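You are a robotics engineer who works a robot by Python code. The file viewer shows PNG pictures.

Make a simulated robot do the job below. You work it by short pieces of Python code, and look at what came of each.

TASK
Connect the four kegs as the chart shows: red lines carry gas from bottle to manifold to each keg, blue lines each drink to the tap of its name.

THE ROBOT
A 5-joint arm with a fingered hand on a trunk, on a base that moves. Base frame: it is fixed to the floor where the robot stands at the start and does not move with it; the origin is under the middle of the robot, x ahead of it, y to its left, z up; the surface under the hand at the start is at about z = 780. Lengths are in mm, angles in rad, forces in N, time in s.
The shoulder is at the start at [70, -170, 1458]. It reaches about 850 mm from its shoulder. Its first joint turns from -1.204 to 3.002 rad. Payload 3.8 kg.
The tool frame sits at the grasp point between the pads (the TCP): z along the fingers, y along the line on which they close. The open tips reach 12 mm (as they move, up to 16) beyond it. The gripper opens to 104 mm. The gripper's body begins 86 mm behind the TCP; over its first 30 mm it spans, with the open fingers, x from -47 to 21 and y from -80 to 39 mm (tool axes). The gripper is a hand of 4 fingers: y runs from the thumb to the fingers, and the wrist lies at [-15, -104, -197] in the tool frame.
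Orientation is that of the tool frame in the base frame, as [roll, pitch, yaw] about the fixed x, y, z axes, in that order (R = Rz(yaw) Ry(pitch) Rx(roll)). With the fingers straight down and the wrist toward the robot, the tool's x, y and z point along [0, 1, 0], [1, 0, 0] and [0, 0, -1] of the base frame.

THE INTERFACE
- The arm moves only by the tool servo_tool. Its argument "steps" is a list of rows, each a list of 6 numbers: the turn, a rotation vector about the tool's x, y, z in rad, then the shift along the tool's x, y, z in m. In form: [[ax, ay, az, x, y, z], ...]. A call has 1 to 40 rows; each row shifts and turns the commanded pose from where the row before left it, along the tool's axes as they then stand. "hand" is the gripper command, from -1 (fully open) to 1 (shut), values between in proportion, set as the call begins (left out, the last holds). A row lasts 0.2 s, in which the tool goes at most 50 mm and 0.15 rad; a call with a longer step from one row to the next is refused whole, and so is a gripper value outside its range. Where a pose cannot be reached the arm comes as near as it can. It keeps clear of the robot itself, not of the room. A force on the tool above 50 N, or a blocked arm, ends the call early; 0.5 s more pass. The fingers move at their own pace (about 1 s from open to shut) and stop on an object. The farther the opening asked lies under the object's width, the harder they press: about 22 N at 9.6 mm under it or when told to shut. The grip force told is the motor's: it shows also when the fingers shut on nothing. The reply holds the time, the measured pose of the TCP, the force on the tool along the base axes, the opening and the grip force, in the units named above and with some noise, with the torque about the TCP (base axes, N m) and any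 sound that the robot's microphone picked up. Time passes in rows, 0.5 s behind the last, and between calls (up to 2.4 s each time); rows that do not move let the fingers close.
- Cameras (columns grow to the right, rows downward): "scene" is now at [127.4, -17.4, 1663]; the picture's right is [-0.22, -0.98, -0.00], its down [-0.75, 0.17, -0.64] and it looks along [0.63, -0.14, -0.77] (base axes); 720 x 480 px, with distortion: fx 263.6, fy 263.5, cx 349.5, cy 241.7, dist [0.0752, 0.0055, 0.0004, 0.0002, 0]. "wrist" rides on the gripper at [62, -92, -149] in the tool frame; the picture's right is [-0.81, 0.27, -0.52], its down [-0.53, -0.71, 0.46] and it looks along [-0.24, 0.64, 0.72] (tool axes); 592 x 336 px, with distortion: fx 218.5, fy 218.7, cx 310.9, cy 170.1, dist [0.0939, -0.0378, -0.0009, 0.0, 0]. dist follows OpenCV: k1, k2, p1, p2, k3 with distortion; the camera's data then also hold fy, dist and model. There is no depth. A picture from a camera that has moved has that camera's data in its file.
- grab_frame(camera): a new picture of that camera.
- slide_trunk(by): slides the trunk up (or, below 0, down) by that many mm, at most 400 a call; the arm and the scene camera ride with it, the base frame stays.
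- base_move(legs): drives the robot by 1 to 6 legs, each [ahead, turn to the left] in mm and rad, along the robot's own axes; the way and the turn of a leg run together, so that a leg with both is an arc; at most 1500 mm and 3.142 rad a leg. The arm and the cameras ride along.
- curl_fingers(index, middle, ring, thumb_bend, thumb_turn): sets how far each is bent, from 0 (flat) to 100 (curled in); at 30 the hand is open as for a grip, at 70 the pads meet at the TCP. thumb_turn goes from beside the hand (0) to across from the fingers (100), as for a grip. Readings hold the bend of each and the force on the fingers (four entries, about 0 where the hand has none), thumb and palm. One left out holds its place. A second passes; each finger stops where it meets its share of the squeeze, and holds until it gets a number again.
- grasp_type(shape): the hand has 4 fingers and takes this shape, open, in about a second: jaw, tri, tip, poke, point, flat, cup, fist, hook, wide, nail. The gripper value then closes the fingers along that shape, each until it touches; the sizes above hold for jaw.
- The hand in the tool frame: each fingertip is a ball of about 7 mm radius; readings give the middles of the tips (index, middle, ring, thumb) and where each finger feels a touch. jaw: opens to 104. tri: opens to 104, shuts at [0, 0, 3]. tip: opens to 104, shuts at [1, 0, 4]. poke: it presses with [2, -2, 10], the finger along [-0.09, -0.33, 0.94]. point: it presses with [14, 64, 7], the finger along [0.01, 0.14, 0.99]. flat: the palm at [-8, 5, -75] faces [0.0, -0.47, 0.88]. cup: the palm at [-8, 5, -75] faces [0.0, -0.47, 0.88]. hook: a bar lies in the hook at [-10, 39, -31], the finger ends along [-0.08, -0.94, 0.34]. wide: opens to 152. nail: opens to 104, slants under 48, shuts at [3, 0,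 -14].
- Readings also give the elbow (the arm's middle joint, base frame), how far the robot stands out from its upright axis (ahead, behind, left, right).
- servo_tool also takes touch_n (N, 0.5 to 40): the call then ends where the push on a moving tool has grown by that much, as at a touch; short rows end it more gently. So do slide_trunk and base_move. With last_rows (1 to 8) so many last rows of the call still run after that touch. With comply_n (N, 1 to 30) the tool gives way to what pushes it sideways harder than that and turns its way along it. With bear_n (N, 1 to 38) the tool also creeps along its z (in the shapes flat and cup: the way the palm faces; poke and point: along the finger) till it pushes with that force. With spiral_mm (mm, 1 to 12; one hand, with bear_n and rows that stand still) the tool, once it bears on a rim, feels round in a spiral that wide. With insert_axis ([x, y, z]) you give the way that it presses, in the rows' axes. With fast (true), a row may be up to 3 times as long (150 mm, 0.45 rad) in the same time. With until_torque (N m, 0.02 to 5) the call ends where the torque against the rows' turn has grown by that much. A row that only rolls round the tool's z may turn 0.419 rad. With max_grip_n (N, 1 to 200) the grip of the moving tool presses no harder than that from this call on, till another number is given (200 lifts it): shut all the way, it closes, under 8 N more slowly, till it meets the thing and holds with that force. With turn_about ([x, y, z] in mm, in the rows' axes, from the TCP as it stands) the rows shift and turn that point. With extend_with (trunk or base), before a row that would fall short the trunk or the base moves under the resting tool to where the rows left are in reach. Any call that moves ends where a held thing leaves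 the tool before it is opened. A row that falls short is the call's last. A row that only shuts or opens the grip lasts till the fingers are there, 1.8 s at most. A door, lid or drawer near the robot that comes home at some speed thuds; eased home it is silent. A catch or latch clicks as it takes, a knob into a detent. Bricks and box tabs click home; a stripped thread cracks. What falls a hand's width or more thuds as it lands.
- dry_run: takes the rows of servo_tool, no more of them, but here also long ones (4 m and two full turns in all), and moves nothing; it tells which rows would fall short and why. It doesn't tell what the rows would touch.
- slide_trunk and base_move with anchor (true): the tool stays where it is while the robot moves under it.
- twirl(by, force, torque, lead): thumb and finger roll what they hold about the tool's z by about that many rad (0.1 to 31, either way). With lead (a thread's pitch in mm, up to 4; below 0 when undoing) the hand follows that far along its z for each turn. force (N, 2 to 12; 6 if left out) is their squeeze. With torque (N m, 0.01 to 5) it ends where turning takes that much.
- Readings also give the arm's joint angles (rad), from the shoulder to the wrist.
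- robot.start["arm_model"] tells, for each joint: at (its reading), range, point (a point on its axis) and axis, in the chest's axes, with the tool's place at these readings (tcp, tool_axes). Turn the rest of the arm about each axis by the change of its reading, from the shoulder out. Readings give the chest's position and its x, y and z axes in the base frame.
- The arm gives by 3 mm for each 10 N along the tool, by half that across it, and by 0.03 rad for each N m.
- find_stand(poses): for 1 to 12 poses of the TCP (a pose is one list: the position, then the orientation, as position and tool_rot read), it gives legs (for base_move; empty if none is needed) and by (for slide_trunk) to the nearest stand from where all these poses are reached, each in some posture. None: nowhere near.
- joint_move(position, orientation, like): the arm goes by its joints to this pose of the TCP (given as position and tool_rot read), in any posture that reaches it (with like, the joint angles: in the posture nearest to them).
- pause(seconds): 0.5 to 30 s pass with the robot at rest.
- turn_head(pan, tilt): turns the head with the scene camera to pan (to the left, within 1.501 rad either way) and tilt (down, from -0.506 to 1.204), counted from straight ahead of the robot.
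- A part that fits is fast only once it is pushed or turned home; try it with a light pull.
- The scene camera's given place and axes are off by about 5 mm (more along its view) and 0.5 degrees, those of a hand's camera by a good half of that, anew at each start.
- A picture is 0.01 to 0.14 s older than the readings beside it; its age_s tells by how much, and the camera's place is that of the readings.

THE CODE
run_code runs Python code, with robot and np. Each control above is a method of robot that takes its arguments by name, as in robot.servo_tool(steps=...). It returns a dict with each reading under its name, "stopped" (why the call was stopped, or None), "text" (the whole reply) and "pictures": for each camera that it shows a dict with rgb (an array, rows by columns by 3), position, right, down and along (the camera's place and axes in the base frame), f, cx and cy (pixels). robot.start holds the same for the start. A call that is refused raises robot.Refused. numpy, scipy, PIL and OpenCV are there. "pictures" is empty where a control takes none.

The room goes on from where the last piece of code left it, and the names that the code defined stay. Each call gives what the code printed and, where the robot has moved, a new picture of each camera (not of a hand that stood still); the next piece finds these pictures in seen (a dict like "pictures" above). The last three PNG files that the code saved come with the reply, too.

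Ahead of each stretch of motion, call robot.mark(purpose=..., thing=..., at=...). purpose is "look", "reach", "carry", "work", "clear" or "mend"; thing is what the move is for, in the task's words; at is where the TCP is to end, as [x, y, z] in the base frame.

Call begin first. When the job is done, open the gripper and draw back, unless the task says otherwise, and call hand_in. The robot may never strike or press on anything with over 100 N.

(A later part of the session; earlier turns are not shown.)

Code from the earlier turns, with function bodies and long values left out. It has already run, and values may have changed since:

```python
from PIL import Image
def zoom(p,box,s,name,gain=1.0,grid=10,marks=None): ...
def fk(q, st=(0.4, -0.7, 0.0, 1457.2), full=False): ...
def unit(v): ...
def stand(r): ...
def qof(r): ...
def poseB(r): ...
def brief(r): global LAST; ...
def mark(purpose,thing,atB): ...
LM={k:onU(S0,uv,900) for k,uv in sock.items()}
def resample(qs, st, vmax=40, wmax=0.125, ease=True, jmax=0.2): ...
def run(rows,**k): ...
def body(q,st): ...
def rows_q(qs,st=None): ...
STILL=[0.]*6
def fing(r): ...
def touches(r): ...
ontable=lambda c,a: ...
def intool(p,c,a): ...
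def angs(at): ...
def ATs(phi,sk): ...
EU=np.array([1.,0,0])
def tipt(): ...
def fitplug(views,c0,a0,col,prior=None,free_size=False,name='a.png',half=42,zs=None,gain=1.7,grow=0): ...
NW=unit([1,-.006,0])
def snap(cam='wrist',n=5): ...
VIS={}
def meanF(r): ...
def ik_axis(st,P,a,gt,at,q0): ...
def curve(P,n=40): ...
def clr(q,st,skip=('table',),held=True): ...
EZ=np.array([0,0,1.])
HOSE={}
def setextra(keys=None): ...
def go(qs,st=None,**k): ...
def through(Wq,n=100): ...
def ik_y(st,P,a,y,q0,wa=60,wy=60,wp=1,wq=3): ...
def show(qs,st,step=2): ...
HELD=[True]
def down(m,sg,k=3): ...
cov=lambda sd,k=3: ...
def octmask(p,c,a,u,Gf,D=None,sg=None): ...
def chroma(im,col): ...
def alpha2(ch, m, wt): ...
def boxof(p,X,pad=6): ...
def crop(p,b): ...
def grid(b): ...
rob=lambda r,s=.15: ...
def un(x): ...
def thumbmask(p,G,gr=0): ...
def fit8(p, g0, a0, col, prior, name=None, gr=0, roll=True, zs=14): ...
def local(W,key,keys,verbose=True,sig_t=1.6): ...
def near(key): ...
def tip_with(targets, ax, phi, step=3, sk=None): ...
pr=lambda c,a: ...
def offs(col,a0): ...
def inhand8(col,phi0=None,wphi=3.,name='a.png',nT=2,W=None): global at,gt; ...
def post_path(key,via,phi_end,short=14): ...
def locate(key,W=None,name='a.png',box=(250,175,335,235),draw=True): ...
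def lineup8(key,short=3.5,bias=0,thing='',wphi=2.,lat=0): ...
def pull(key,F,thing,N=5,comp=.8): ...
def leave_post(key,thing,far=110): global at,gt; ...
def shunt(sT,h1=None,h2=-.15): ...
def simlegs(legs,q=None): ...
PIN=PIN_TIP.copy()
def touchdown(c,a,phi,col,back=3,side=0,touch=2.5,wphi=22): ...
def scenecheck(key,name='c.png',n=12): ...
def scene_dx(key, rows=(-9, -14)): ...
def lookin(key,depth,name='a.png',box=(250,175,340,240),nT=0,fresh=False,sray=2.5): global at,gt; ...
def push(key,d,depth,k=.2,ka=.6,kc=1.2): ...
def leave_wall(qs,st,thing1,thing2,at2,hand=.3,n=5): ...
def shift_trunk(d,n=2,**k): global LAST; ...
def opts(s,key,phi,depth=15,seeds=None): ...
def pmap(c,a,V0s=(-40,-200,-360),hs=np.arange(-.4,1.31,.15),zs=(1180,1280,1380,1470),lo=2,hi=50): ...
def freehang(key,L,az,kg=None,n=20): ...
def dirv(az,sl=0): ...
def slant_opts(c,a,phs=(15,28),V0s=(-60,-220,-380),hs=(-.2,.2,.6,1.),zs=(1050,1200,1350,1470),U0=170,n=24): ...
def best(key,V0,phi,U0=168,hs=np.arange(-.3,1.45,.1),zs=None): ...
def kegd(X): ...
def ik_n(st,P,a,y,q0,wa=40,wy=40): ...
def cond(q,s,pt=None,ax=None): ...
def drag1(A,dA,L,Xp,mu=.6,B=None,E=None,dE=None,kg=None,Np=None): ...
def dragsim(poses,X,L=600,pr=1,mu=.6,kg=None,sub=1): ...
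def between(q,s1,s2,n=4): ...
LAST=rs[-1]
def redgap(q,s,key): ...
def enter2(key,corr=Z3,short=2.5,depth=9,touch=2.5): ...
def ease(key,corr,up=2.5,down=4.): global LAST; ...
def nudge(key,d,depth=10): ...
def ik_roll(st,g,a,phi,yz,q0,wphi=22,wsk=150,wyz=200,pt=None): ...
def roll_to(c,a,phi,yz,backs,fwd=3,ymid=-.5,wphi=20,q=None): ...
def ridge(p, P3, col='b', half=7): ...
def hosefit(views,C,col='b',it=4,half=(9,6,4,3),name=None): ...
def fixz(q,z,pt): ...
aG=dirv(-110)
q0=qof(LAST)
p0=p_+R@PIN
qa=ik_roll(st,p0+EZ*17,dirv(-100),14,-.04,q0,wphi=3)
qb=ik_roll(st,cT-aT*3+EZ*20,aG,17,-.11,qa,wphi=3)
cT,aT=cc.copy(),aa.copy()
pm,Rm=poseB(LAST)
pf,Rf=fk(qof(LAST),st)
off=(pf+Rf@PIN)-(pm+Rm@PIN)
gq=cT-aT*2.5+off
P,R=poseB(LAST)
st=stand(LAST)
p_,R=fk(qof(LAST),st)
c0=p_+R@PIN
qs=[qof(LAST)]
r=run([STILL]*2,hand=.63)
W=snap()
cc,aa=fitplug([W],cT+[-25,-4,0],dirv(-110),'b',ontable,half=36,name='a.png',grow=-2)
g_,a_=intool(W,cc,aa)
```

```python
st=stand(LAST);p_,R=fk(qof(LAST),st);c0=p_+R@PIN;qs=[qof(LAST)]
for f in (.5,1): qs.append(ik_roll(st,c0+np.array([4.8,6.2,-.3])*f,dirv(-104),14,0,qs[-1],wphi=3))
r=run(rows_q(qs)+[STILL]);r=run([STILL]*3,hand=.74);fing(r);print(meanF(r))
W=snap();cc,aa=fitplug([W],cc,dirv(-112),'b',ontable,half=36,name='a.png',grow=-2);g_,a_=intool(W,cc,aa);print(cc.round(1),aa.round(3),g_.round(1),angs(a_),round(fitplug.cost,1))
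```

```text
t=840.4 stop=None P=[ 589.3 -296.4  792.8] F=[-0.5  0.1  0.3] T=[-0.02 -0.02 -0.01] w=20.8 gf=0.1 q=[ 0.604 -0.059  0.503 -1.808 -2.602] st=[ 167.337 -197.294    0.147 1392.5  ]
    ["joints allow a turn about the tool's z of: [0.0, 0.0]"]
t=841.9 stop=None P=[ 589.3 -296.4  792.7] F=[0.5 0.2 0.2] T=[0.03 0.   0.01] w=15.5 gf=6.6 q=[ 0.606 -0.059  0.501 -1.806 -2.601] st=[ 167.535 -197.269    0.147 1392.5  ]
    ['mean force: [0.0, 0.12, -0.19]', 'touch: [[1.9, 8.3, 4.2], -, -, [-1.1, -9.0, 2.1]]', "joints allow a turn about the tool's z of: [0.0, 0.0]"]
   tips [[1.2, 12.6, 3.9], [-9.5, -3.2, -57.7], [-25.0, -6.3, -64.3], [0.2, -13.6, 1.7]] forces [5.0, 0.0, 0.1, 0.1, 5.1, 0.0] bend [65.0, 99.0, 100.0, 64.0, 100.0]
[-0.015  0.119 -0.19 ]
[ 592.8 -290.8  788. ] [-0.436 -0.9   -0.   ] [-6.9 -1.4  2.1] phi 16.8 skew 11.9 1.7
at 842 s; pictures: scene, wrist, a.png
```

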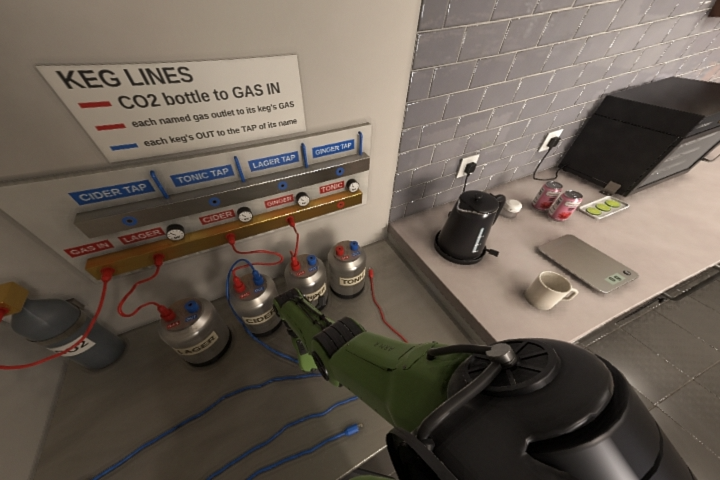

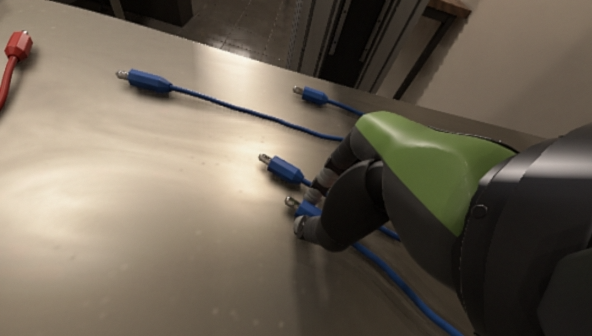

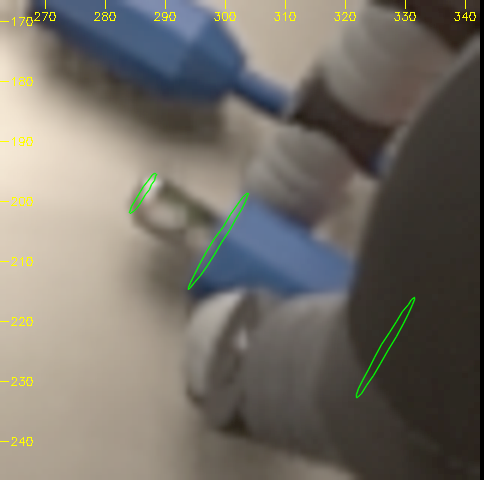

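```python
r=run([STILL]*3,hand=.42)
W=snap();cc,aa=fitplug([W],cc,dirv(-125),'b',ontable,half=36,name='b.png',grow=-2);g_,a_=intool(W,cc,aa);print(cc.round(1),aa.round(3),g_.round(1),angs(a_),round(fitplug.cost,1))
st=stand(LAST);p_,R=fk(qof(LAST),st);c0=p_+R@PIN;P,Rm=W['pose'];d=(cc-dirv(-112)*3)-(P+Rm@PIN);d[2]=0;print(d.round(1));assert np.linalg.norm(d)<20;qs=[qof(LAST)]
for f in (.5,1): qs.append(ik_roll(st,c0+d*f,dirv(-104),14,-.02,qs[-1],wphi=3))
print(qs[-1].round(2),clr(qs[-1],st));r=run(rows_q(qs)+[STILL]);print(meanF(r),touches(r))
W=snap();cc,aa=fitplug([W],cc,aa,'b',ontable,half=36,name='a.png',grow=-2);g_,a_=intool(W,cc,aa);print(cc.round(1),aa.round(3),g_.round(1),angs(a_),round(fitplug.cost,1))
```

```text
t=843.4 stop=None P=[ 589.4 -296.5  792.7] F=[ 0.9 -0.4  0.1] T=[-0.02 -0.02 -0.01] w=30.1 gf=0.1 q=[ 0.606 -0.059  0.501 -1.806 -2.602] st=[ 167.436 -197.282    0.147 1392.5  ]
    ['mean force: [0.25, -0.12, -0.16]', "joints allow a turn about the tool's z of: [0.0, 0.0]"]
[ 595.2 -288.9  788. ] [-0.68  -0.733 -0.   ] [-9.3 -3.2  1.5] phi 16.8 skew 28.9 1.0
[ 6.1 11.5  0. ]
[ 0.63 -0.07  0.47 -1.77 -2.59] (27, 'kegC', 26)
t=844.2 stop=None P=[ 595.  -284.   793.1] F=[ 0.3 -0.4 -0.2] T=[-0.01 -0.    0.01] w=30.5 gf=0.0 q=[ 0.627 -0.075  0.471 -1.773 -2.59 ] st=[ 167.919 -197.119    0.147 1392.5  ]
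    ['touch: [[-6.5, 23.0, 11.1], -, -, -]', "joints allow a turn about the tool's z of: [0.0, 0.0]"]
None [array([-6.5, 23. , 11.1]), None, None, None]
[ 594.8 -290.   788. ] [-0.65  -0.76  -0.001] [3.1 1.2 6.2] phi 15.5 skew 26.6 2.6
at 844 s; pictures: scene, wrist, b.png, a.png
```

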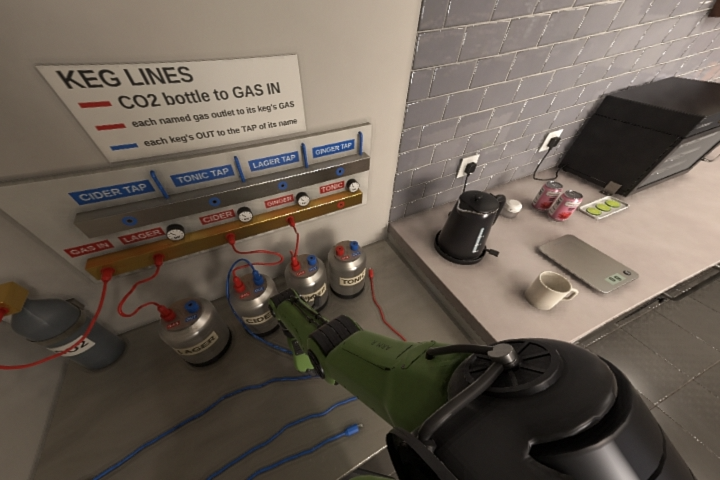

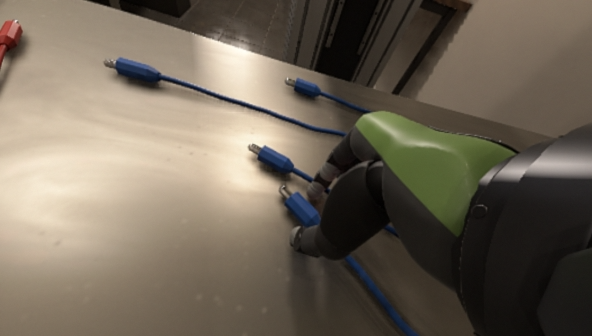

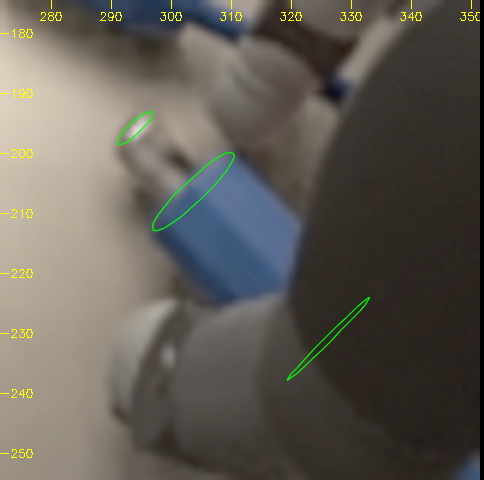

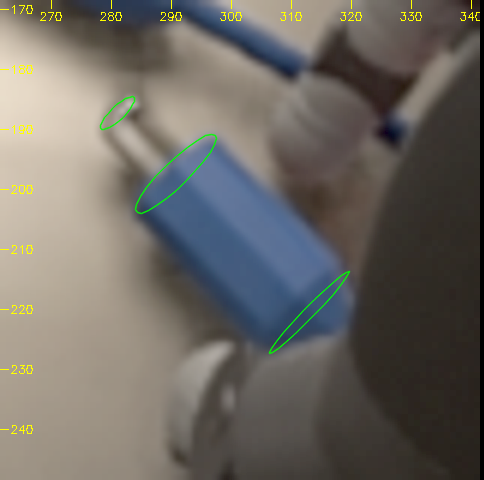

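```python
r=run([STILL]*5,hand=1);fing(r);HELD[0]=True
gt,at=np.array([2.,-1,6.3]),ATs(16,3);inhand8('b',16,3.);print(VIS['T'])
```

```text
t=846.2 stop=None P=[ 594.5 -284.3  793.1] F=[ 0.4 -0.2 -0.4] T=[ 0.02 -0.01  0.  ] w=9.8 gf=22.3 q=[ 0.625 -0.075  0.475 -1.775 -2.59 ] st=[ 167.436 -197.282    0.147 1392.5  ]
    ['mean force: [0.12, 0.25, 0.43]', 'touch: [[0.8, 7.1, 2.2], -, -, [0.2, -8.4, 2.4]]', "joints allow a turn about the tool's z of: [0.0, 0.0]"]
   tips [[0.9, 8.1, 3.4], [-7.9, -3.3, -56.2], [-25.4, -5.6, -64.0], [-0.7, -12.8, 1.7]] forces [18.4, 0.0, 0.0, 0.0, 18.7, 0.1] bend [70.0, 99.0, 100.0, 63.0, 100.0]
   in hand [ 4.8 -1.1  5.1] phi 22.1 skew 1.6 offset -0.0 ym -1.3 cost 30.6 tip px [270.5 198.6] 17.6 [0.9, 8.1, 3.4] [-0.7, -12.8, 1.7]
[array([1.05, 6.65, 2.35]), None, None, array([ 0.2 , -7.95,  1.95])]
at 848 s; pictures: scene, wrist, a.png
```

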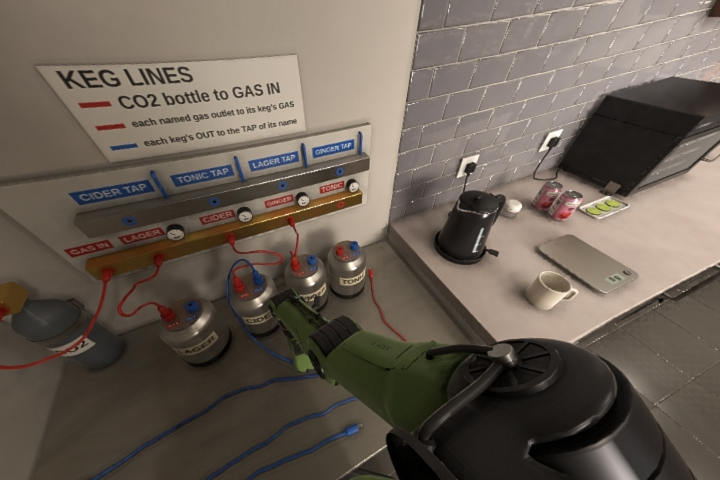

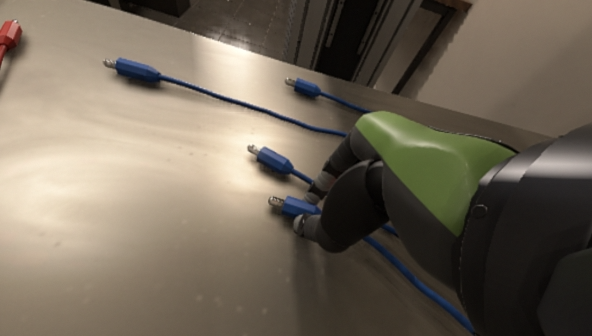

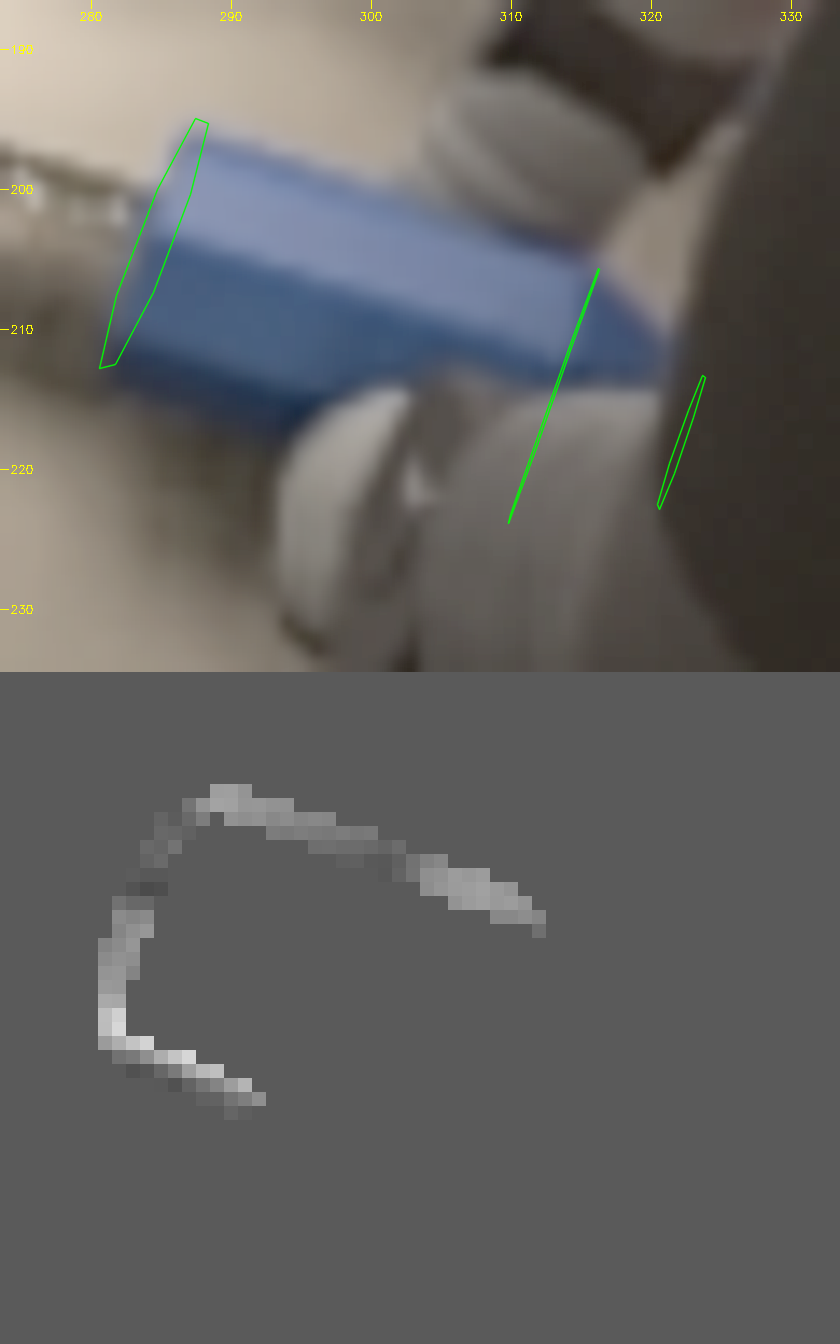

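```python
key='tC';st=stand(LAST);q0=qof(LAST);gt,at=np.array([4.6,-1.2,5.]),ATs(19,1);sB=(st[0],st[1],.86,st[3])
HOSE['R1']=curve([(919-8,-167,1083),(880,-167,1083),(850,-190,1085),(815,-245,1090),(800,-270,1085),(800,-240,1075),(822,-190,1062),(824,-150,1055),(822,-144,1025),(822,-144,998)],20)
setextra(['R5','R2','R1','R3'])
qg,e=ik_axis(sB,LM[key]-NW*14,NW,tipt(),at,[-.75,2.25,1.5,.3,-1.25]);print(qg.round(2),e,fk(qg,sB)[1].round(2),clr(qg,sB),cond(qg,sB))
q=q0;W1=[q0]
for P_,a_,y_ in (((590,-287,812),(-.2,-1,0),(-.97,.2,-.15)),((590,-275,860),(0,-1,0),(-.85,0,-.5))):
    q=ik_y(st,P_,a_,y_,q,wa=35,wy=35);W1.append(q)
W2=[q]
for P_,a_,y_ in (((570,10,920),(.7,-.7,0),(-.35,-.35,-.85)),((615,0,1020),(.87,-.5,.1),(0,-.1,-1)),((685,-5,1135),(.97,-.2,.1),(.05,-.1,-1)),((770,-2,1215),(1,-.05,.03),(0,-.2,-1))):
    q=ik_y(sB,P_,a_,y_,q,wa=35,wy=40);W2.append(q)
W2.append(ik_y(sB,(835,2,1208),(1,0,0),(0,-.25,-1),(q+qg)/2,wa=30,wy=40,wq=20));W2.append(qg)
qs1=resample(through(W1),st,vmax=26,wmax=.1);qs2=resample(through(W2),sB,vmax=32,wmax=.11,jmax=.13);show(qs1,st,3);show(qs2,sB,3);print(len(qs2),max((fk(q,sB)[0]+fk(q,sB)[1]@tipt())[0] for q in qs2));simlegs([[0,.86-st[2]]],qs1[-1])
```

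```text
[-0.7   2.19  1.67  0.14 -1.28] 5.825276286514155e-13 [[ 0.94  0.02  0.33]
 [-0.32 -0.2   0.93]
 [ 0.08 -0.98 -0.18]] (41, 'tapbar', 18) 65.54530413841648
[ 0.62 -0.08  0.48 -1.78 -2.59] [ 597. -291.  790.] [-0.26 -0.97 -0.05] [-0.97  0.24 -0.02] 5 (-3, 'table', 27)
[ 0.69 -0.1   0.46 -1.91 -2.57] [ 600. -275.  829.] [-0.25 -0.97 -0.02] [-0.97  0.23  0.07] 14 (20, 'kegC', 29)
[ 0.87 -0.11  0.11 -1.88 -2.58] [ 592. -274.  858.] [-0.21 -0.98  0.04] [-0.96  0.19  0.18] 16 (17, 'kegC', 29)
[ 0.87 -0.11  0.11 -1.88 -2.58] [ 592. -274.  858.] [-0.21 -0.98  0.04] [-0.96  0.19  0.18] 16 (17, 'kegC', 29)
[ 0.87 -0.11  0.11 -1.88 -2.58] [539.  23. 858.] [ 0.48 -0.88  0.04] [-0.86 -0.48  0.18] 16 (63, 'self', 0)
[ 0.91 -0.1   0.11 -1.91 -2.32] [555.  20. 882.] [ 0.3  -0.93  0.22] [-0.95 -0.31  0.07] 16 (58, 'x0', 28)
[ 0.95 -0.08  0.11 -1.93 -2.01] [572.  17. 909.] [ 0.04 -0.92  0.39] [-0.99 -0.1  -0.1 ] 15 (33, 'x0', 28)
[ 0.98 -0.06  0.11 -1.93 -1.71] [584.  15. 930.] [-0.24 -0.84  0.48] [-0.95  0.08 -0.3 ] 14 (13, 'x0', 28)
[ 1.   -0.04  0.11 -1.93 -1.4 ] [592.  12. 948.] [-0.52 -0.69  0.51] [-0.84  0.23 -0.5 ] 12 (-3, 'x0', 28)
[ 1.03 -0.01  0.11 -1.93 -1.11] [601.  10. 966.] [-0.75 -0.48  0.46] [-0.66  0.34 -0.68] 11 (-12, 'x0', 28)
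[ 1.07  0.04  0.11 -1.93 -0.82] [617.  12. 985.] [-0.91 -0.23  0.34] [-0.42  0.38 -0.82] 9 (-2, 'x0', 10)
[ 1.15  0.1   0.11 -1.93 -0.57] [ 653.   19. 1021.] [-0.99  0.03  0.16] [-0.15  0.4  -0.9 ] 9 (7, 'x0', 11)
[ 1.3   0.2   0.11 -1.93 -0.37] [ 714.   24. 1088.] [-0.96  0.28 -0.03] [ 0.13  0.42 -0.9 ] 13 (-11, 'x1', 22)
[ 1.42  0.28  0.11 -1.93 -0.14] [ 757.   23. 1142.] [-0.83  0.54 -0.17] [ 0.38  0.34 -0.86] 15 (-7, 'x1', 27)
[ 1.51  0.35  0.11 -1.93  0.1 ] [ 791.   17. 1189.] [-0.6   0.76 -0.25] [ 0.56  0.2  -0.8 ] 18 (13, 'x1', 27)
[ 1.53  0.39  0.13 -1.93  0.39] [ 810.   15. 1200.] [-0.32  0.89 -0.32] [ 0.64 -0.03 -0.77] 19 (23, 'wall', 28)
[ 1.48  0.41  0.26 -1.93  0.68] [ 839.   22. 1199.] [ 0.    0.93 -0.38] [ 0.68 -0.26 -0.68] 23 (6, 'tapbar', 16)
[ 1.4   0.43  0.48 -1.93  0.97] [ 875.   30. 1203.] [ 0.32  0.88 -0.34] [ 0.69 -0.45 -0.57] 26 (-7, 'tapbar', 18)
[ 1.28  0.43  0.75 -1.93  1.25] [ 906.   37. 1214.] [ 0.59  0.78 -0.22] [ 0.65 -0.6  -0.47] 27 (-7, 'tapbar', 19)
[ 1.14  0.44  1.07 -1.93  1.53] [ 923.   41. 1233.] [ 0.78  0.63 -0.  ] [ 0.58 -0.7  -0.41] 26 (-5, 'tapbar', 25)
[ 0.96  0.45  1.45 -1.93  1.82] [ 912.   42. 1252.] [0.86 0.45 0.25] [ 0.53 -0.74 -0.41] 22 (14, 'tapbar', 25)
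[ 0.72  0.47  1.83 -1.93  2.1 ] [ 868.   30. 1251.] [0.84 0.3  0.45] [ 0.52 -0.73 -0.44] 18 (41, 'tapbar', 27)
[ 0.48  0.51  1.98 -1.92  2.18] [ 836.   -9. 1177.] [0.86 0.3  0.41] [ 0.49 -0.78 -0.4 ] 19 (37, 'x1', 26)
[ 0.27  0.62  1.97 -1.82  2.07] [ 836.  -69. 1107.] [0.82 0.47 0.32] [ 0.56 -0.8  -0.2 ] 23 (49, 'x2', 20)
[ 0.11  0.75  1.97 -1.67  1.89] [ 848. -116. 1081.] [0.69 0.69 0.21] [ 0.71 -0.7   0.04] 25 (15, 'x2', 19)
[ 0.    0.88  1.96 -1.53  1.7 ] [ 861. -148. 1075.] [0.52 0.85 0.06] [ 0.83 -0.5   0.23] 26 (-3, 'x2', 20)
[-0.09  0.99  1.95 -1.39  1.5 ] [ 874. -170. 1078.] [ 0.33  0.93 -0.14] [ 0.9  -0.24  0.37] 28 (-3, 'x2', 26)
[-0.16  1.1   1.93 -1.25  1.3 ] [ 887. -185. 1086.] [ 0.15  0.92 -0.36] [0.9  0.05 0.44] 29 (-5, 'x2', 27)
[-0.23  1.2   1.92 -1.12  1.1 ] [ 899. -193. 1096.] [-0.01  0.82 -0.57] [0.83 0.34 0.44] 30 (1, 'gauges', 19)
[-0.29  1.3   1.9  -0.99  0.9 ] [ 910. -197. 1109.] [-0.13  0.64 -0.76] [0.71 0.6  0.36] 31 (-1, 'gauges', 25)
[-0.34  1.39  1.88 -0.87  0.7 ] [ 921. -195. 1123.] [-0.18  0.4  -0.9 ] [0.55 0.8  0.23] 32 (-11, 'tapbar', 20)
[-0.39  1.49  1.86 -0.75  0.49] [ 931. -188. 1139.] [-0.16  0.14 -0.98] [0.36 0.93 0.05] 38 (-19, 'tapbar', 20)
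[-0.44  1.58  1.84 -0.63  0.28] [ 939. -175. 1154.] [-0.08 -0.13 -0.99] [ 0.17  0.97 -0.16] 15 (-17, 'tapbar', 20)
[-0.48  1.67  1.82 -0.52  0.07] [ 944. -157. 1168.] [ 0.06 -0.35 -0.93] [-0.01  0.93 -0.37] -6 (-12, 'tapbar', 20)
[-0.52  1.76  1.8  -0.4  -0.15] [ 945. -135. 1181.] [ 0.25 -0.51 -0.82] [-0.15  0.81 -0.57] -8 (-25, 'tapbar', 26)
[-0.56  1.85  1.78 -0.29 -0.37] [ 942. -109. 1191.] [ 0.46 -0.59 -0.66] [-0.24  0.62 -0.75] -7 (-30, 'tapbar', 26)
[-0.6   1.93  1.75 -0.18 -0.59] [ 934.  -80. 1199.] [ 0.66 -0.57 -0.48] [-0.27  0.4  -0.88] -4 (-21, 'tapbar', 26)
[-0.64  2.02  1.73 -0.07 -0.81] [ 921.  -51. 1203.] [ 0.84 -0.46 -0.3 ] [-0.23  0.17 -0.96] -1 (-27, 'tapbar', 27)
[-0.67  2.1   1.7   0.04 -1.05] [ 902.  -23. 1204.] [ 0.96 -0.26 -0.13] [-0.13 -0.04 -0.99] 2 (-10, 'tapbar', 27)
[-0.7   2.18  1.67  0.13 -1.26] [ 882.    0. 1203.] [ 1.   -0.03 -0.01] [ 0.   -0.18 -0.98] 5 (11, 'tapbar', 27)
[-0.7   2.19  1.67  0.14 -1.28] [ 879.    3. 1203.] [ 1.   -0.01  0.  ] [ 0.02 -0.2  -0.98] 6 (13, 'tapbar', 27)
107 954.3142468801633
[0.   0.71] [ 167.54 -197.27    0.86 1392.5 ] (8, 'kegC', 28) [536.  28. 861.]
at 848 s; pictures: none, as the robot has not moved
```

```python
W1=[q0]
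for P_,a_,y_,sd in (((590,-288,812),(-.2,-1,0),(-.95,.2,-.2),[.45,-.05,.9,-1.85,-2.55]),((590,-280,870),(0,-1,0),(-.7,0,-.7),[.1,.1,1.6,-1.8,-2.5]),((585,-275,930),(.25,-.95,0),(-.4,-.1,-.9),[-.1,.3,1.9,-1.6,-2.4])):
    W1.append(ik_y(st,P_,a_,y_,sd,wa=25,wy=35,wq=6))
W2=[W1[-1]]
for P_,a_,y_,sd in (((615,0,1020),(.87,-.5,.1),(0,-.1,-1),[-.3,.7,2.1,-1.2,-2.2]),((685,-5,1135),(.97,-.2,.1),(.05,-.1,-1),[-.6,1.3,2.2,-.8,-1.8]),((770,-2,1215),(1,-.05,.03),(0,-.2,-1),[-.8,1.9,2.1,-.3,-1.4])):
    W2.append(ik_y(sB,P_,a_,y_,sd,wa=35,wy=40,wq=6))
W2.append(ik_y(sB,(835,2,1208),(1,0,0),(0,-.25,-1),(W2[-1]+qg)/2,wa=30,wy=40,wq=20));W2.append(qg)
qs1=resample(through(W1),st,vmax=26,wmax=.1,jmax=.15);qs2=resample(through(W2),sB,vmax=32,wmax=.11,jmax=.13);show(qs1,st,3);show(qs2,sB,3);print(len(qs2),max((fk(q,sB)[0]+fk(q,sB)[1]@tipt())[0] for q in qs2));simlegs([[0,.86-st[2]]],qs1[-1])
```

```text
[ 0.62 -0.08  0.48 -1.78 -2.59] [ 597. -291.  790.] [-0.26 -0.97 -0.05] [-0.97  0.24 -0.02] 5 (-3, 'table', 27)
[ 0.48 -0.09  0.84 -1.93 -2.53] [ 596. -285.  810.] [-0.31 -0.95 -0.06] [-0.95  0.3  -0.09] 12 (17, 'table', 27)
[ 0.29 -0.09  1.23 -1.89 -2.67] [ 606. -278.  813.] [-0.19 -0.95 -0.24] [-0.93  0.23 -0.28] 13 (17, 'table', 27)
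[ 0.1  -0.1   1.58 -1.81 -2.84] [ 604. -276.  833.] [ 0.   -0.94 -0.35] [-0.87  0.15 -0.47] 14 (33, 'self', 2)
[-0.12 -0.11  1.95 -1.69 -2.92] [ 588. -281.  878.] [ 0.13 -0.92 -0.38] [-0.72  0.16 -0.68] 14 (15, 'self', 4)
[-0.27 -0.16  2.16 -1.51 -2.92] [ 586. -277.  924.] [ 0.17 -0.9  -0.4 ] [-0.53  0.25 -0.81] 11 (-3, 'self', 5)
[-0.28 -0.16  2.18 -1.49 -2.92] [ 586. -277.  930.] [ 0.17 -0.9  -0.41] [-0.51  0.26 -0.82] 11 (-4, 'self', 5)
[-0.28 -0.16  2.18 -1.49 -2.92] [536.  16. 930.] [ 0.72 -0.57 -0.41] [-0.55 -0.14 -0.82] 11 (-4, 'self', 5)
[-0.33 -0.06  2.25 -1.24 -2.92] [584.  11. 974.] [ 0.8  -0.52 -0.29] [-0.33 -0.02 -0.94] 5 (23, 'self', 5)
[-0.41  0.15  2.31 -0.99 -2.91] [ 626.  -13. 1026.] [ 0.89 -0.44 -0.06] [-0.04  0.02 -1.  ] 0 (77, 'self', 7)
[-0.5   0.54  2.33 -0.86 -2.71] [ 664.  -53. 1054.] [ 0.93 -0.35  0.11] [ 0.12 -0.04 -0.99] 0 (111, 'x1', 27)
[-0.58  0.93  2.34 -0.79 -2.42] [ 692.  -70. 1085.] [ 0.95 -0.26  0.17] [ 0.18 -0.06 -0.98] 0 (102, 'x1', 27)
[-0.64  1.32  2.35 -0.73 -2.09] [ 708.  -64. 1112.] [ 0.97 -0.17  0.16] [ 0.16 -0.09 -0.98] 2 (88, 'x1', 27)
[-0.71  1.71  2.36 -0.68 -1.74] [ 709.  -43. 1132.] [ 0.99 -0.1   0.11] [ 0.11 -0.14 -0.98] 3 (64, 'x1', 27)
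[-0.77  2.1   2.37 -0.63 -1.36] [ 694.  -13. 1138.] [ 1.   -0.05  0.02] [ 0.02 -0.22 -0.97] 6 (38, 'x1', 27)
[-0.63  2.03  2.3  -0.59 -1.34] [ 740.    2. 1192.] [ 0.99 -0.13  0.06] [ 0.07 -0.08 -0.99] 2 (25, 'x1', 25)
[-0.59  2.01  2.08 -0.38 -1.35] [ 812.    1. 1211.] [ 0.99 -0.15  0.08] [ 0.09 -0.05 -0.99] 1 (29, 'x1', 20)
[-0.66  2.12  1.79  0.01 -1.32] [ 861.    2. 1205.] [ 1.   -0.03  0.02] [ 0.04 -0.14 -0.99] 4 (31, 'tapbar', 27)
[-0.7   2.19  1.67  0.14 -1.28] [ 879.    3. 1203.] [ 1.   -0.01  0.  ] [ 0.02 -0.2  -0.98] 6 (13, 'tapbar', 27)
33 906.1337127357573
[0.   0.71] [ 167.54 -197.27    0.86 1392.5 ] (129, 'table', 18) [530.  17. 932.]
at 848 s; pictures: none, as the robot has not moved
```

```python
W1=[q0,[.47,-.04,.92,-1.9,-2.56],[.1,.08,1.68,-1.8,-2.6],[-.15,.22,2.08,-1.52,-2.65]]
W2=[W1[-1],[-.42,.6,2.28,-1.02,-2.55],[-.55,1.25,2.3,-.78,-2.05],[-.6,1.85,2.22,-.52,-1.5],ik_y(sB,(835,2,1208),(1,0,0),(0,-.15,-1),[-.62,2.05,1.95,-.2,-1.34],wa=30,wy=40,wq=20),qg]
qs1=resample(through(W1),st,vmax=26,wmax=.1,jmax=.15);qs2=resample(through(W2),sB,vmax=32,wmax=.11,jmax=.13);show(qs1,st,2);show(qs2,sB,2);print(len(qs2),max((fk(q,sB)[0]+fk(q,sB)[1]@tipt())[0] for q in qs2));simlegs([[0,.86-st[2]]],qs1[-1])
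A=LM['kCo']+EZ*33;X=curve([A,(835,-175,1080),(820,-110,1030),(770,-115,930),(735,-150,840),(680,-205,790),(608,-272,787)],21)
for i,(q,s) in enumerate([(q,st) for q in qs1]+between(qs1[-1],st,sB,8)+[(q,sB) for q in qs2]):
    p_,R=fk(q,s);Pb,rb=body(q,s);keep=[j for j in range(len(rb)) if j not in(25,26,27)];X,M=drag1(A,EZ,556,X,mu=0,E=p_+R@(gt-at*19),dE=R@at,kg=4e-7,B=(Pb[keep],rb[keep]));t=unit(X[-1]-X[-2]);Me=R.T@np.cross(t,R@at)*2/(556/20)*1500
    if i%4==0: print((p_+R@gt).round(),'M tool',Me.round(),'mid',X[10].round())
```

```text
[ 0.62 -0.08  0.48 -1.78 -2.59] [ 597. -291.  790.] [-0.26 -0.97 -0.05] [-0.97  0.24 -0.02] 5 (-3, 'table', 27)
[ 0.55 -0.06  0.69 -1.86 -2.57] [ 611. -299.  805.] [-0.28 -0.96 -0.06] [-0.96  0.27 -0.09] 10 (12, 'table', 27)
[ 0.45 -0.03  0.98 -1.9  -2.56] [ 627. -316.  818.] [-0.3  -0.95 -0.1 ] [-0.93  0.3  -0.22] 13 (25, 'table', 27)
[ 0.32  0.    1.26 -1.88 -2.57] [ 637. -339.  832.] [-0.29 -0.95 -0.15] [-0.87  0.31 -0.38] 14 (38, 'table', 27)
[ 0.18  0.05  1.54 -1.83 -2.59] [ 638. -367.  853.] [-0.24 -0.95 -0.18] [-0.79  0.29 -0.54] 14 (58, 'table', 25)
[ 0.04  0.11  1.78 -1.76 -2.61] [ 635. -394.  882.] [-0.17 -0.97 -0.19] [-0.69  0.24 -0.68] 14 (74, 'self', 0)
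[-0.06  0.16  1.95 -1.65 -2.63] [ 640. -412.  912.] [-0.08 -0.98 -0.18] [-0.57  0.18 -0.8 ] 12 (81, 'self', 0)
[-0.14  0.21  2.06 -1.54 -2.65] [ 645. -421.  941.] [ 0.01 -0.99 -0.16] [-0.46  0.12 -0.88] 10 (88, 'self', 0)
[-0.15  0.22  2.08 -1.52 -2.65] [ 645. -422.  947.] [ 0.02 -0.99 -0.15] [-0.44  0.11 -0.89] 10 (89, 'self', 0)
[-0.15  0.22  2.08 -1.52 -2.65] [676. -55. 947.] [ 0.66 -0.73 -0.15] [-0.4  -0.2  -0.89] 10 (64, 'kegL', 27)
[-0.23  0.3   2.15 -1.37 -2.64] [689. -63. 972.] [ 0.73 -0.68 -0.1 ] [-0.26 -0.17 -0.95] 7 (60, 'kegL', 27)
[-0.34  0.44  2.23 -1.17 -2.61] [ 699.  -70. 1012.] [ 0.8  -0.59 -0.02] [-0.09 -0.12 -0.99] 4 (76, 'kegL', 27)
[-0.44  0.65  2.28 -0.99 -2.53] [ 710.  -76. 1051.] [ 0.87 -0.48  0.09] [ 0.07 -0.09 -0.99] 1 (95, 'kegL', 25)
[-0.5   0.9   2.29 -0.89 -2.36] [ 728.  -83. 1082.] [ 0.9  -0.41  0.15] [ 0.14 -0.08 -0.99] 0 (90, 'x2', 27)
[-0.54  1.15  2.3  -0.82 -2.14] [ 744.  -78. 1112.] [ 0.92 -0.35  0.16] [ 0.17 -0.05 -0.98] 0 (89, 'x3', 23)
[-0.57  1.39  2.3  -0.73 -1.92] [ 753.  -60. 1142.] [ 0.95 -0.28  0.15] [ 0.16 -0.03 -0.99] -1 (68, 'x1', 27)
[-0.59  1.64  2.27 -0.64 -1.69] [ 763.  -39. 1166.] [ 0.97 -0.22  0.12] [ 0.13 -0.02 -0.99] 0 (49, 'x1', 27)
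[-0.6   1.88  2.2  -0.48 -1.47] [ 772.  -10. 1186.] [ 0.99 -0.13  0.07] [ 0.08 -0.04 -1.  ] 1 (23, 'x1', 25)
[-0.6   1.99  2.01 -0.23 -1.38] [ 814.   -0. 1198.] [ 1.   -0.08  0.03] [ 0.04 -0.05 -1.  ] 1 (27, 'x1', 20)
[-0.64  2.12  1.79  0.02 -1.31] [ 859.    4. 1211.] [ 1.   -0.03  0.02] [ 0.03 -0.12 -0.99] 3 (33, 'tapbar', 27)
[-0.7   2.19  1.67  0.14 -1.28] [ 879.    3. 1203.] [ 1.   -0.01  0.  ] [ 0.02 -0.2  -0.98] 6 (13, 'tapbar', 27)
[-0.7   2.19  1.67  0.14 -1.28] [ 879.    3. 1203.] [ 1.   -0.01  0.  ] [ 0.02 -0.2  -0.98] 6 (13, 'tapbar', 27)
23 906.1337127357573
[0.   0.71] [ 167.54 -197.27    0.86 1392.5 ] (41, 'kegC', 27) [669. -53. 948.]
[ 597. -291.  790.] M tool [ 0.  1. -1.] mid [690. -85. 932.]
[ 627. -316.  818.] M tool [-1. -3.  3.] mid [704. -82. 936.]
[ 638. -367.  853.] M tool [-2. -4.  7.] mid [ 681. -109.  948.]
[ 640. -412.  912.] M tool [-4. -2. 10.] mid [ 652. -139.  972.]
[ 663. -379.  947.] M tool [-4. -3. 11.] mid [ 663. -106.  985.]
[ 695. -194.  947.] M tool [ -2. -10.   6.] mid [ 759.    6. 1026.]
[676. -55. 947.] M tool [ 3. -9. -7.] mid [ 748.   23. 1088.]
[ 699.  -70. 1012.] M tool [ -3. -17.  10.] mid [798.  27. 998.]
[ 728.  -83. 1082.] M tool [-5. -8. 15.] mid [787.   9. 978.]
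[ 753.  -60. 1142.] M tool [-5. -5. 15.] mid [763.   1. 981.]
[ 772.  -10. 1186.] M tool [-4.  1. 11.] mid [ 608. -131. 1068.]
[ 859.    4. 1211.] M tool [-3. -5. 10.] mid [ 640.  -83. 1103.]
at 848 s; pictures: none, as the robot has not moved
```

```python
W1=[q0,[.45,-.05,.96,-1.91,-2.56],[.12,.0,1.65,-1.85,-2.6]]
W2=[W1[-1],[-.2,.2,2.12,-1.48,-2.65],[-.44,.6,2.3,-1.04,-2.52],[-.56,1.25,2.32,-.8,-2.05],[-.6,1.85,2.22,-.54,-1.5],ik_y(sB,(835,2,1208),(1,0,0),(0,-.15,-1),[-.62,2.05,1.95,-.2,-1.34],wa=30,wy=40,wq=20),qg]
qs1=resample(through(W1),st,vmax=26,wmax=.1,jmax=.15);show(qs1[-2:],st);simlegs([[0,.86-st[2]]],qs1[-1]);print([clr(q,st)[0] for q in qs1],[clr(q,sB)[0] for q in through(W2,20)])
assert min(clr(q,st)[0] for q in qs1)>15 and min(clr(q,sB)[0] for q in through(W2,20))>20
mark('carry','blue CIDER line plug to the CIDER tap',fk(qg,sB)[0])
r=go(qs1);fing(r)
if LAST['finger forces'][0]>8:
    brief(robot.base_move(legs=[[0,float(.86-stand(LAST)[2])]]));fing(LAST);inhand8('b',19,5)
    S=snap('scene',4);Image.fromarray(zoom(S,(280,170,520,380),4,None,1.6,50)).save('b.png')
```

```text
[ 0.14 -0.    1.61 -1.86 -2.6 ] [ 624. -337.  858.] [-0.23 -0.95 -0.24] [-0.8   0.3  -0.52] 15 (59, 'self', 2)
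[ 0.12  0.    1.65 -1.85 -2.6 ] [ 623. -339.  861.] [-0.22 -0.95 -0.24] [-0.78  0.3  -0.55] 15 (59, 'self', 2)
[0.   0.71] [ 167.54 -197.27    0.86 1392.5 ] (66, 'table', 27) [599.  -3. 865.]
[27, 31, 36, 41, 44, 40, 42, 49, 57, 59, 59] [59, 62, 73, 83, 95, 111, 105, 101, 97, 92, 93, 98, 83, 68, 53, 41, 29, 31, 44, 41]
t=850.5 stop=None P=[ 619.9 -331.2  864.1] F=[ 0.4 -0.3  0. ] T=[-0.02 -0.    0.  ] w=9.9 gf=22.4 q=[ 0.12  -0.002  1.651 -1.852 -2.601] st=[ 167.436 -197.282    0.147 1392.5  ]
    ['touch: [[1.7, 8.2, 3.4], -, -, [1.6, -8.2, 2.3]]', "joints allow a turn about the tool's z of: [0.0, 0.0]"]
   tips [[0.9, 8.1, 3.4], [-8.2, -1.9, -58.6], [-24.7, -5.1, -65.6], [-0.7, -12.8, 1.7]] forces [19.6, 0.1, 0.0, 0.0, 19.2, 0.0] bend [70.0, 100.0, 100.0, 63.0, 100.0]
t=853.0 stop=None P=[601.   -6.1 865.3] F=[-0.1  0.7  0.6] T=[-0.01 -0.02  0.  ] w=9.8 gf=21.7 q=[ 0.122 -0.002  1.648 -1.854 -2.601] st=[ 167.647 -197.355    0.853 1392.5  ]
    ['touch: [[1.1, 6.6, 2.6], -, -, [3.2, -8.8, 2.6]]']
   tips [[0.9, 8.1, 3.4], [-8.2, -1.9, -58.6], [-24.7, -5.1, -65.6], [3.7, -13.6, 2.0]] forces [18.9, 0.0, 0.0, 0.1, 18.9, 0.1] bend [70.0, 100.0, 100.0, 63.0, 100.0]
   in hand [  0.4  -1.3 -14.2] phi 27.6 skew -16.0 offset -15.0 ym -1.3 cost 85.4 tip px [281.8 203.1] 18.6 [2.1, 7.1, 3.1] [-0.4, -12.7, 2.5]
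at 858 s; pictures: scene, wrist, a.png, b.png
```

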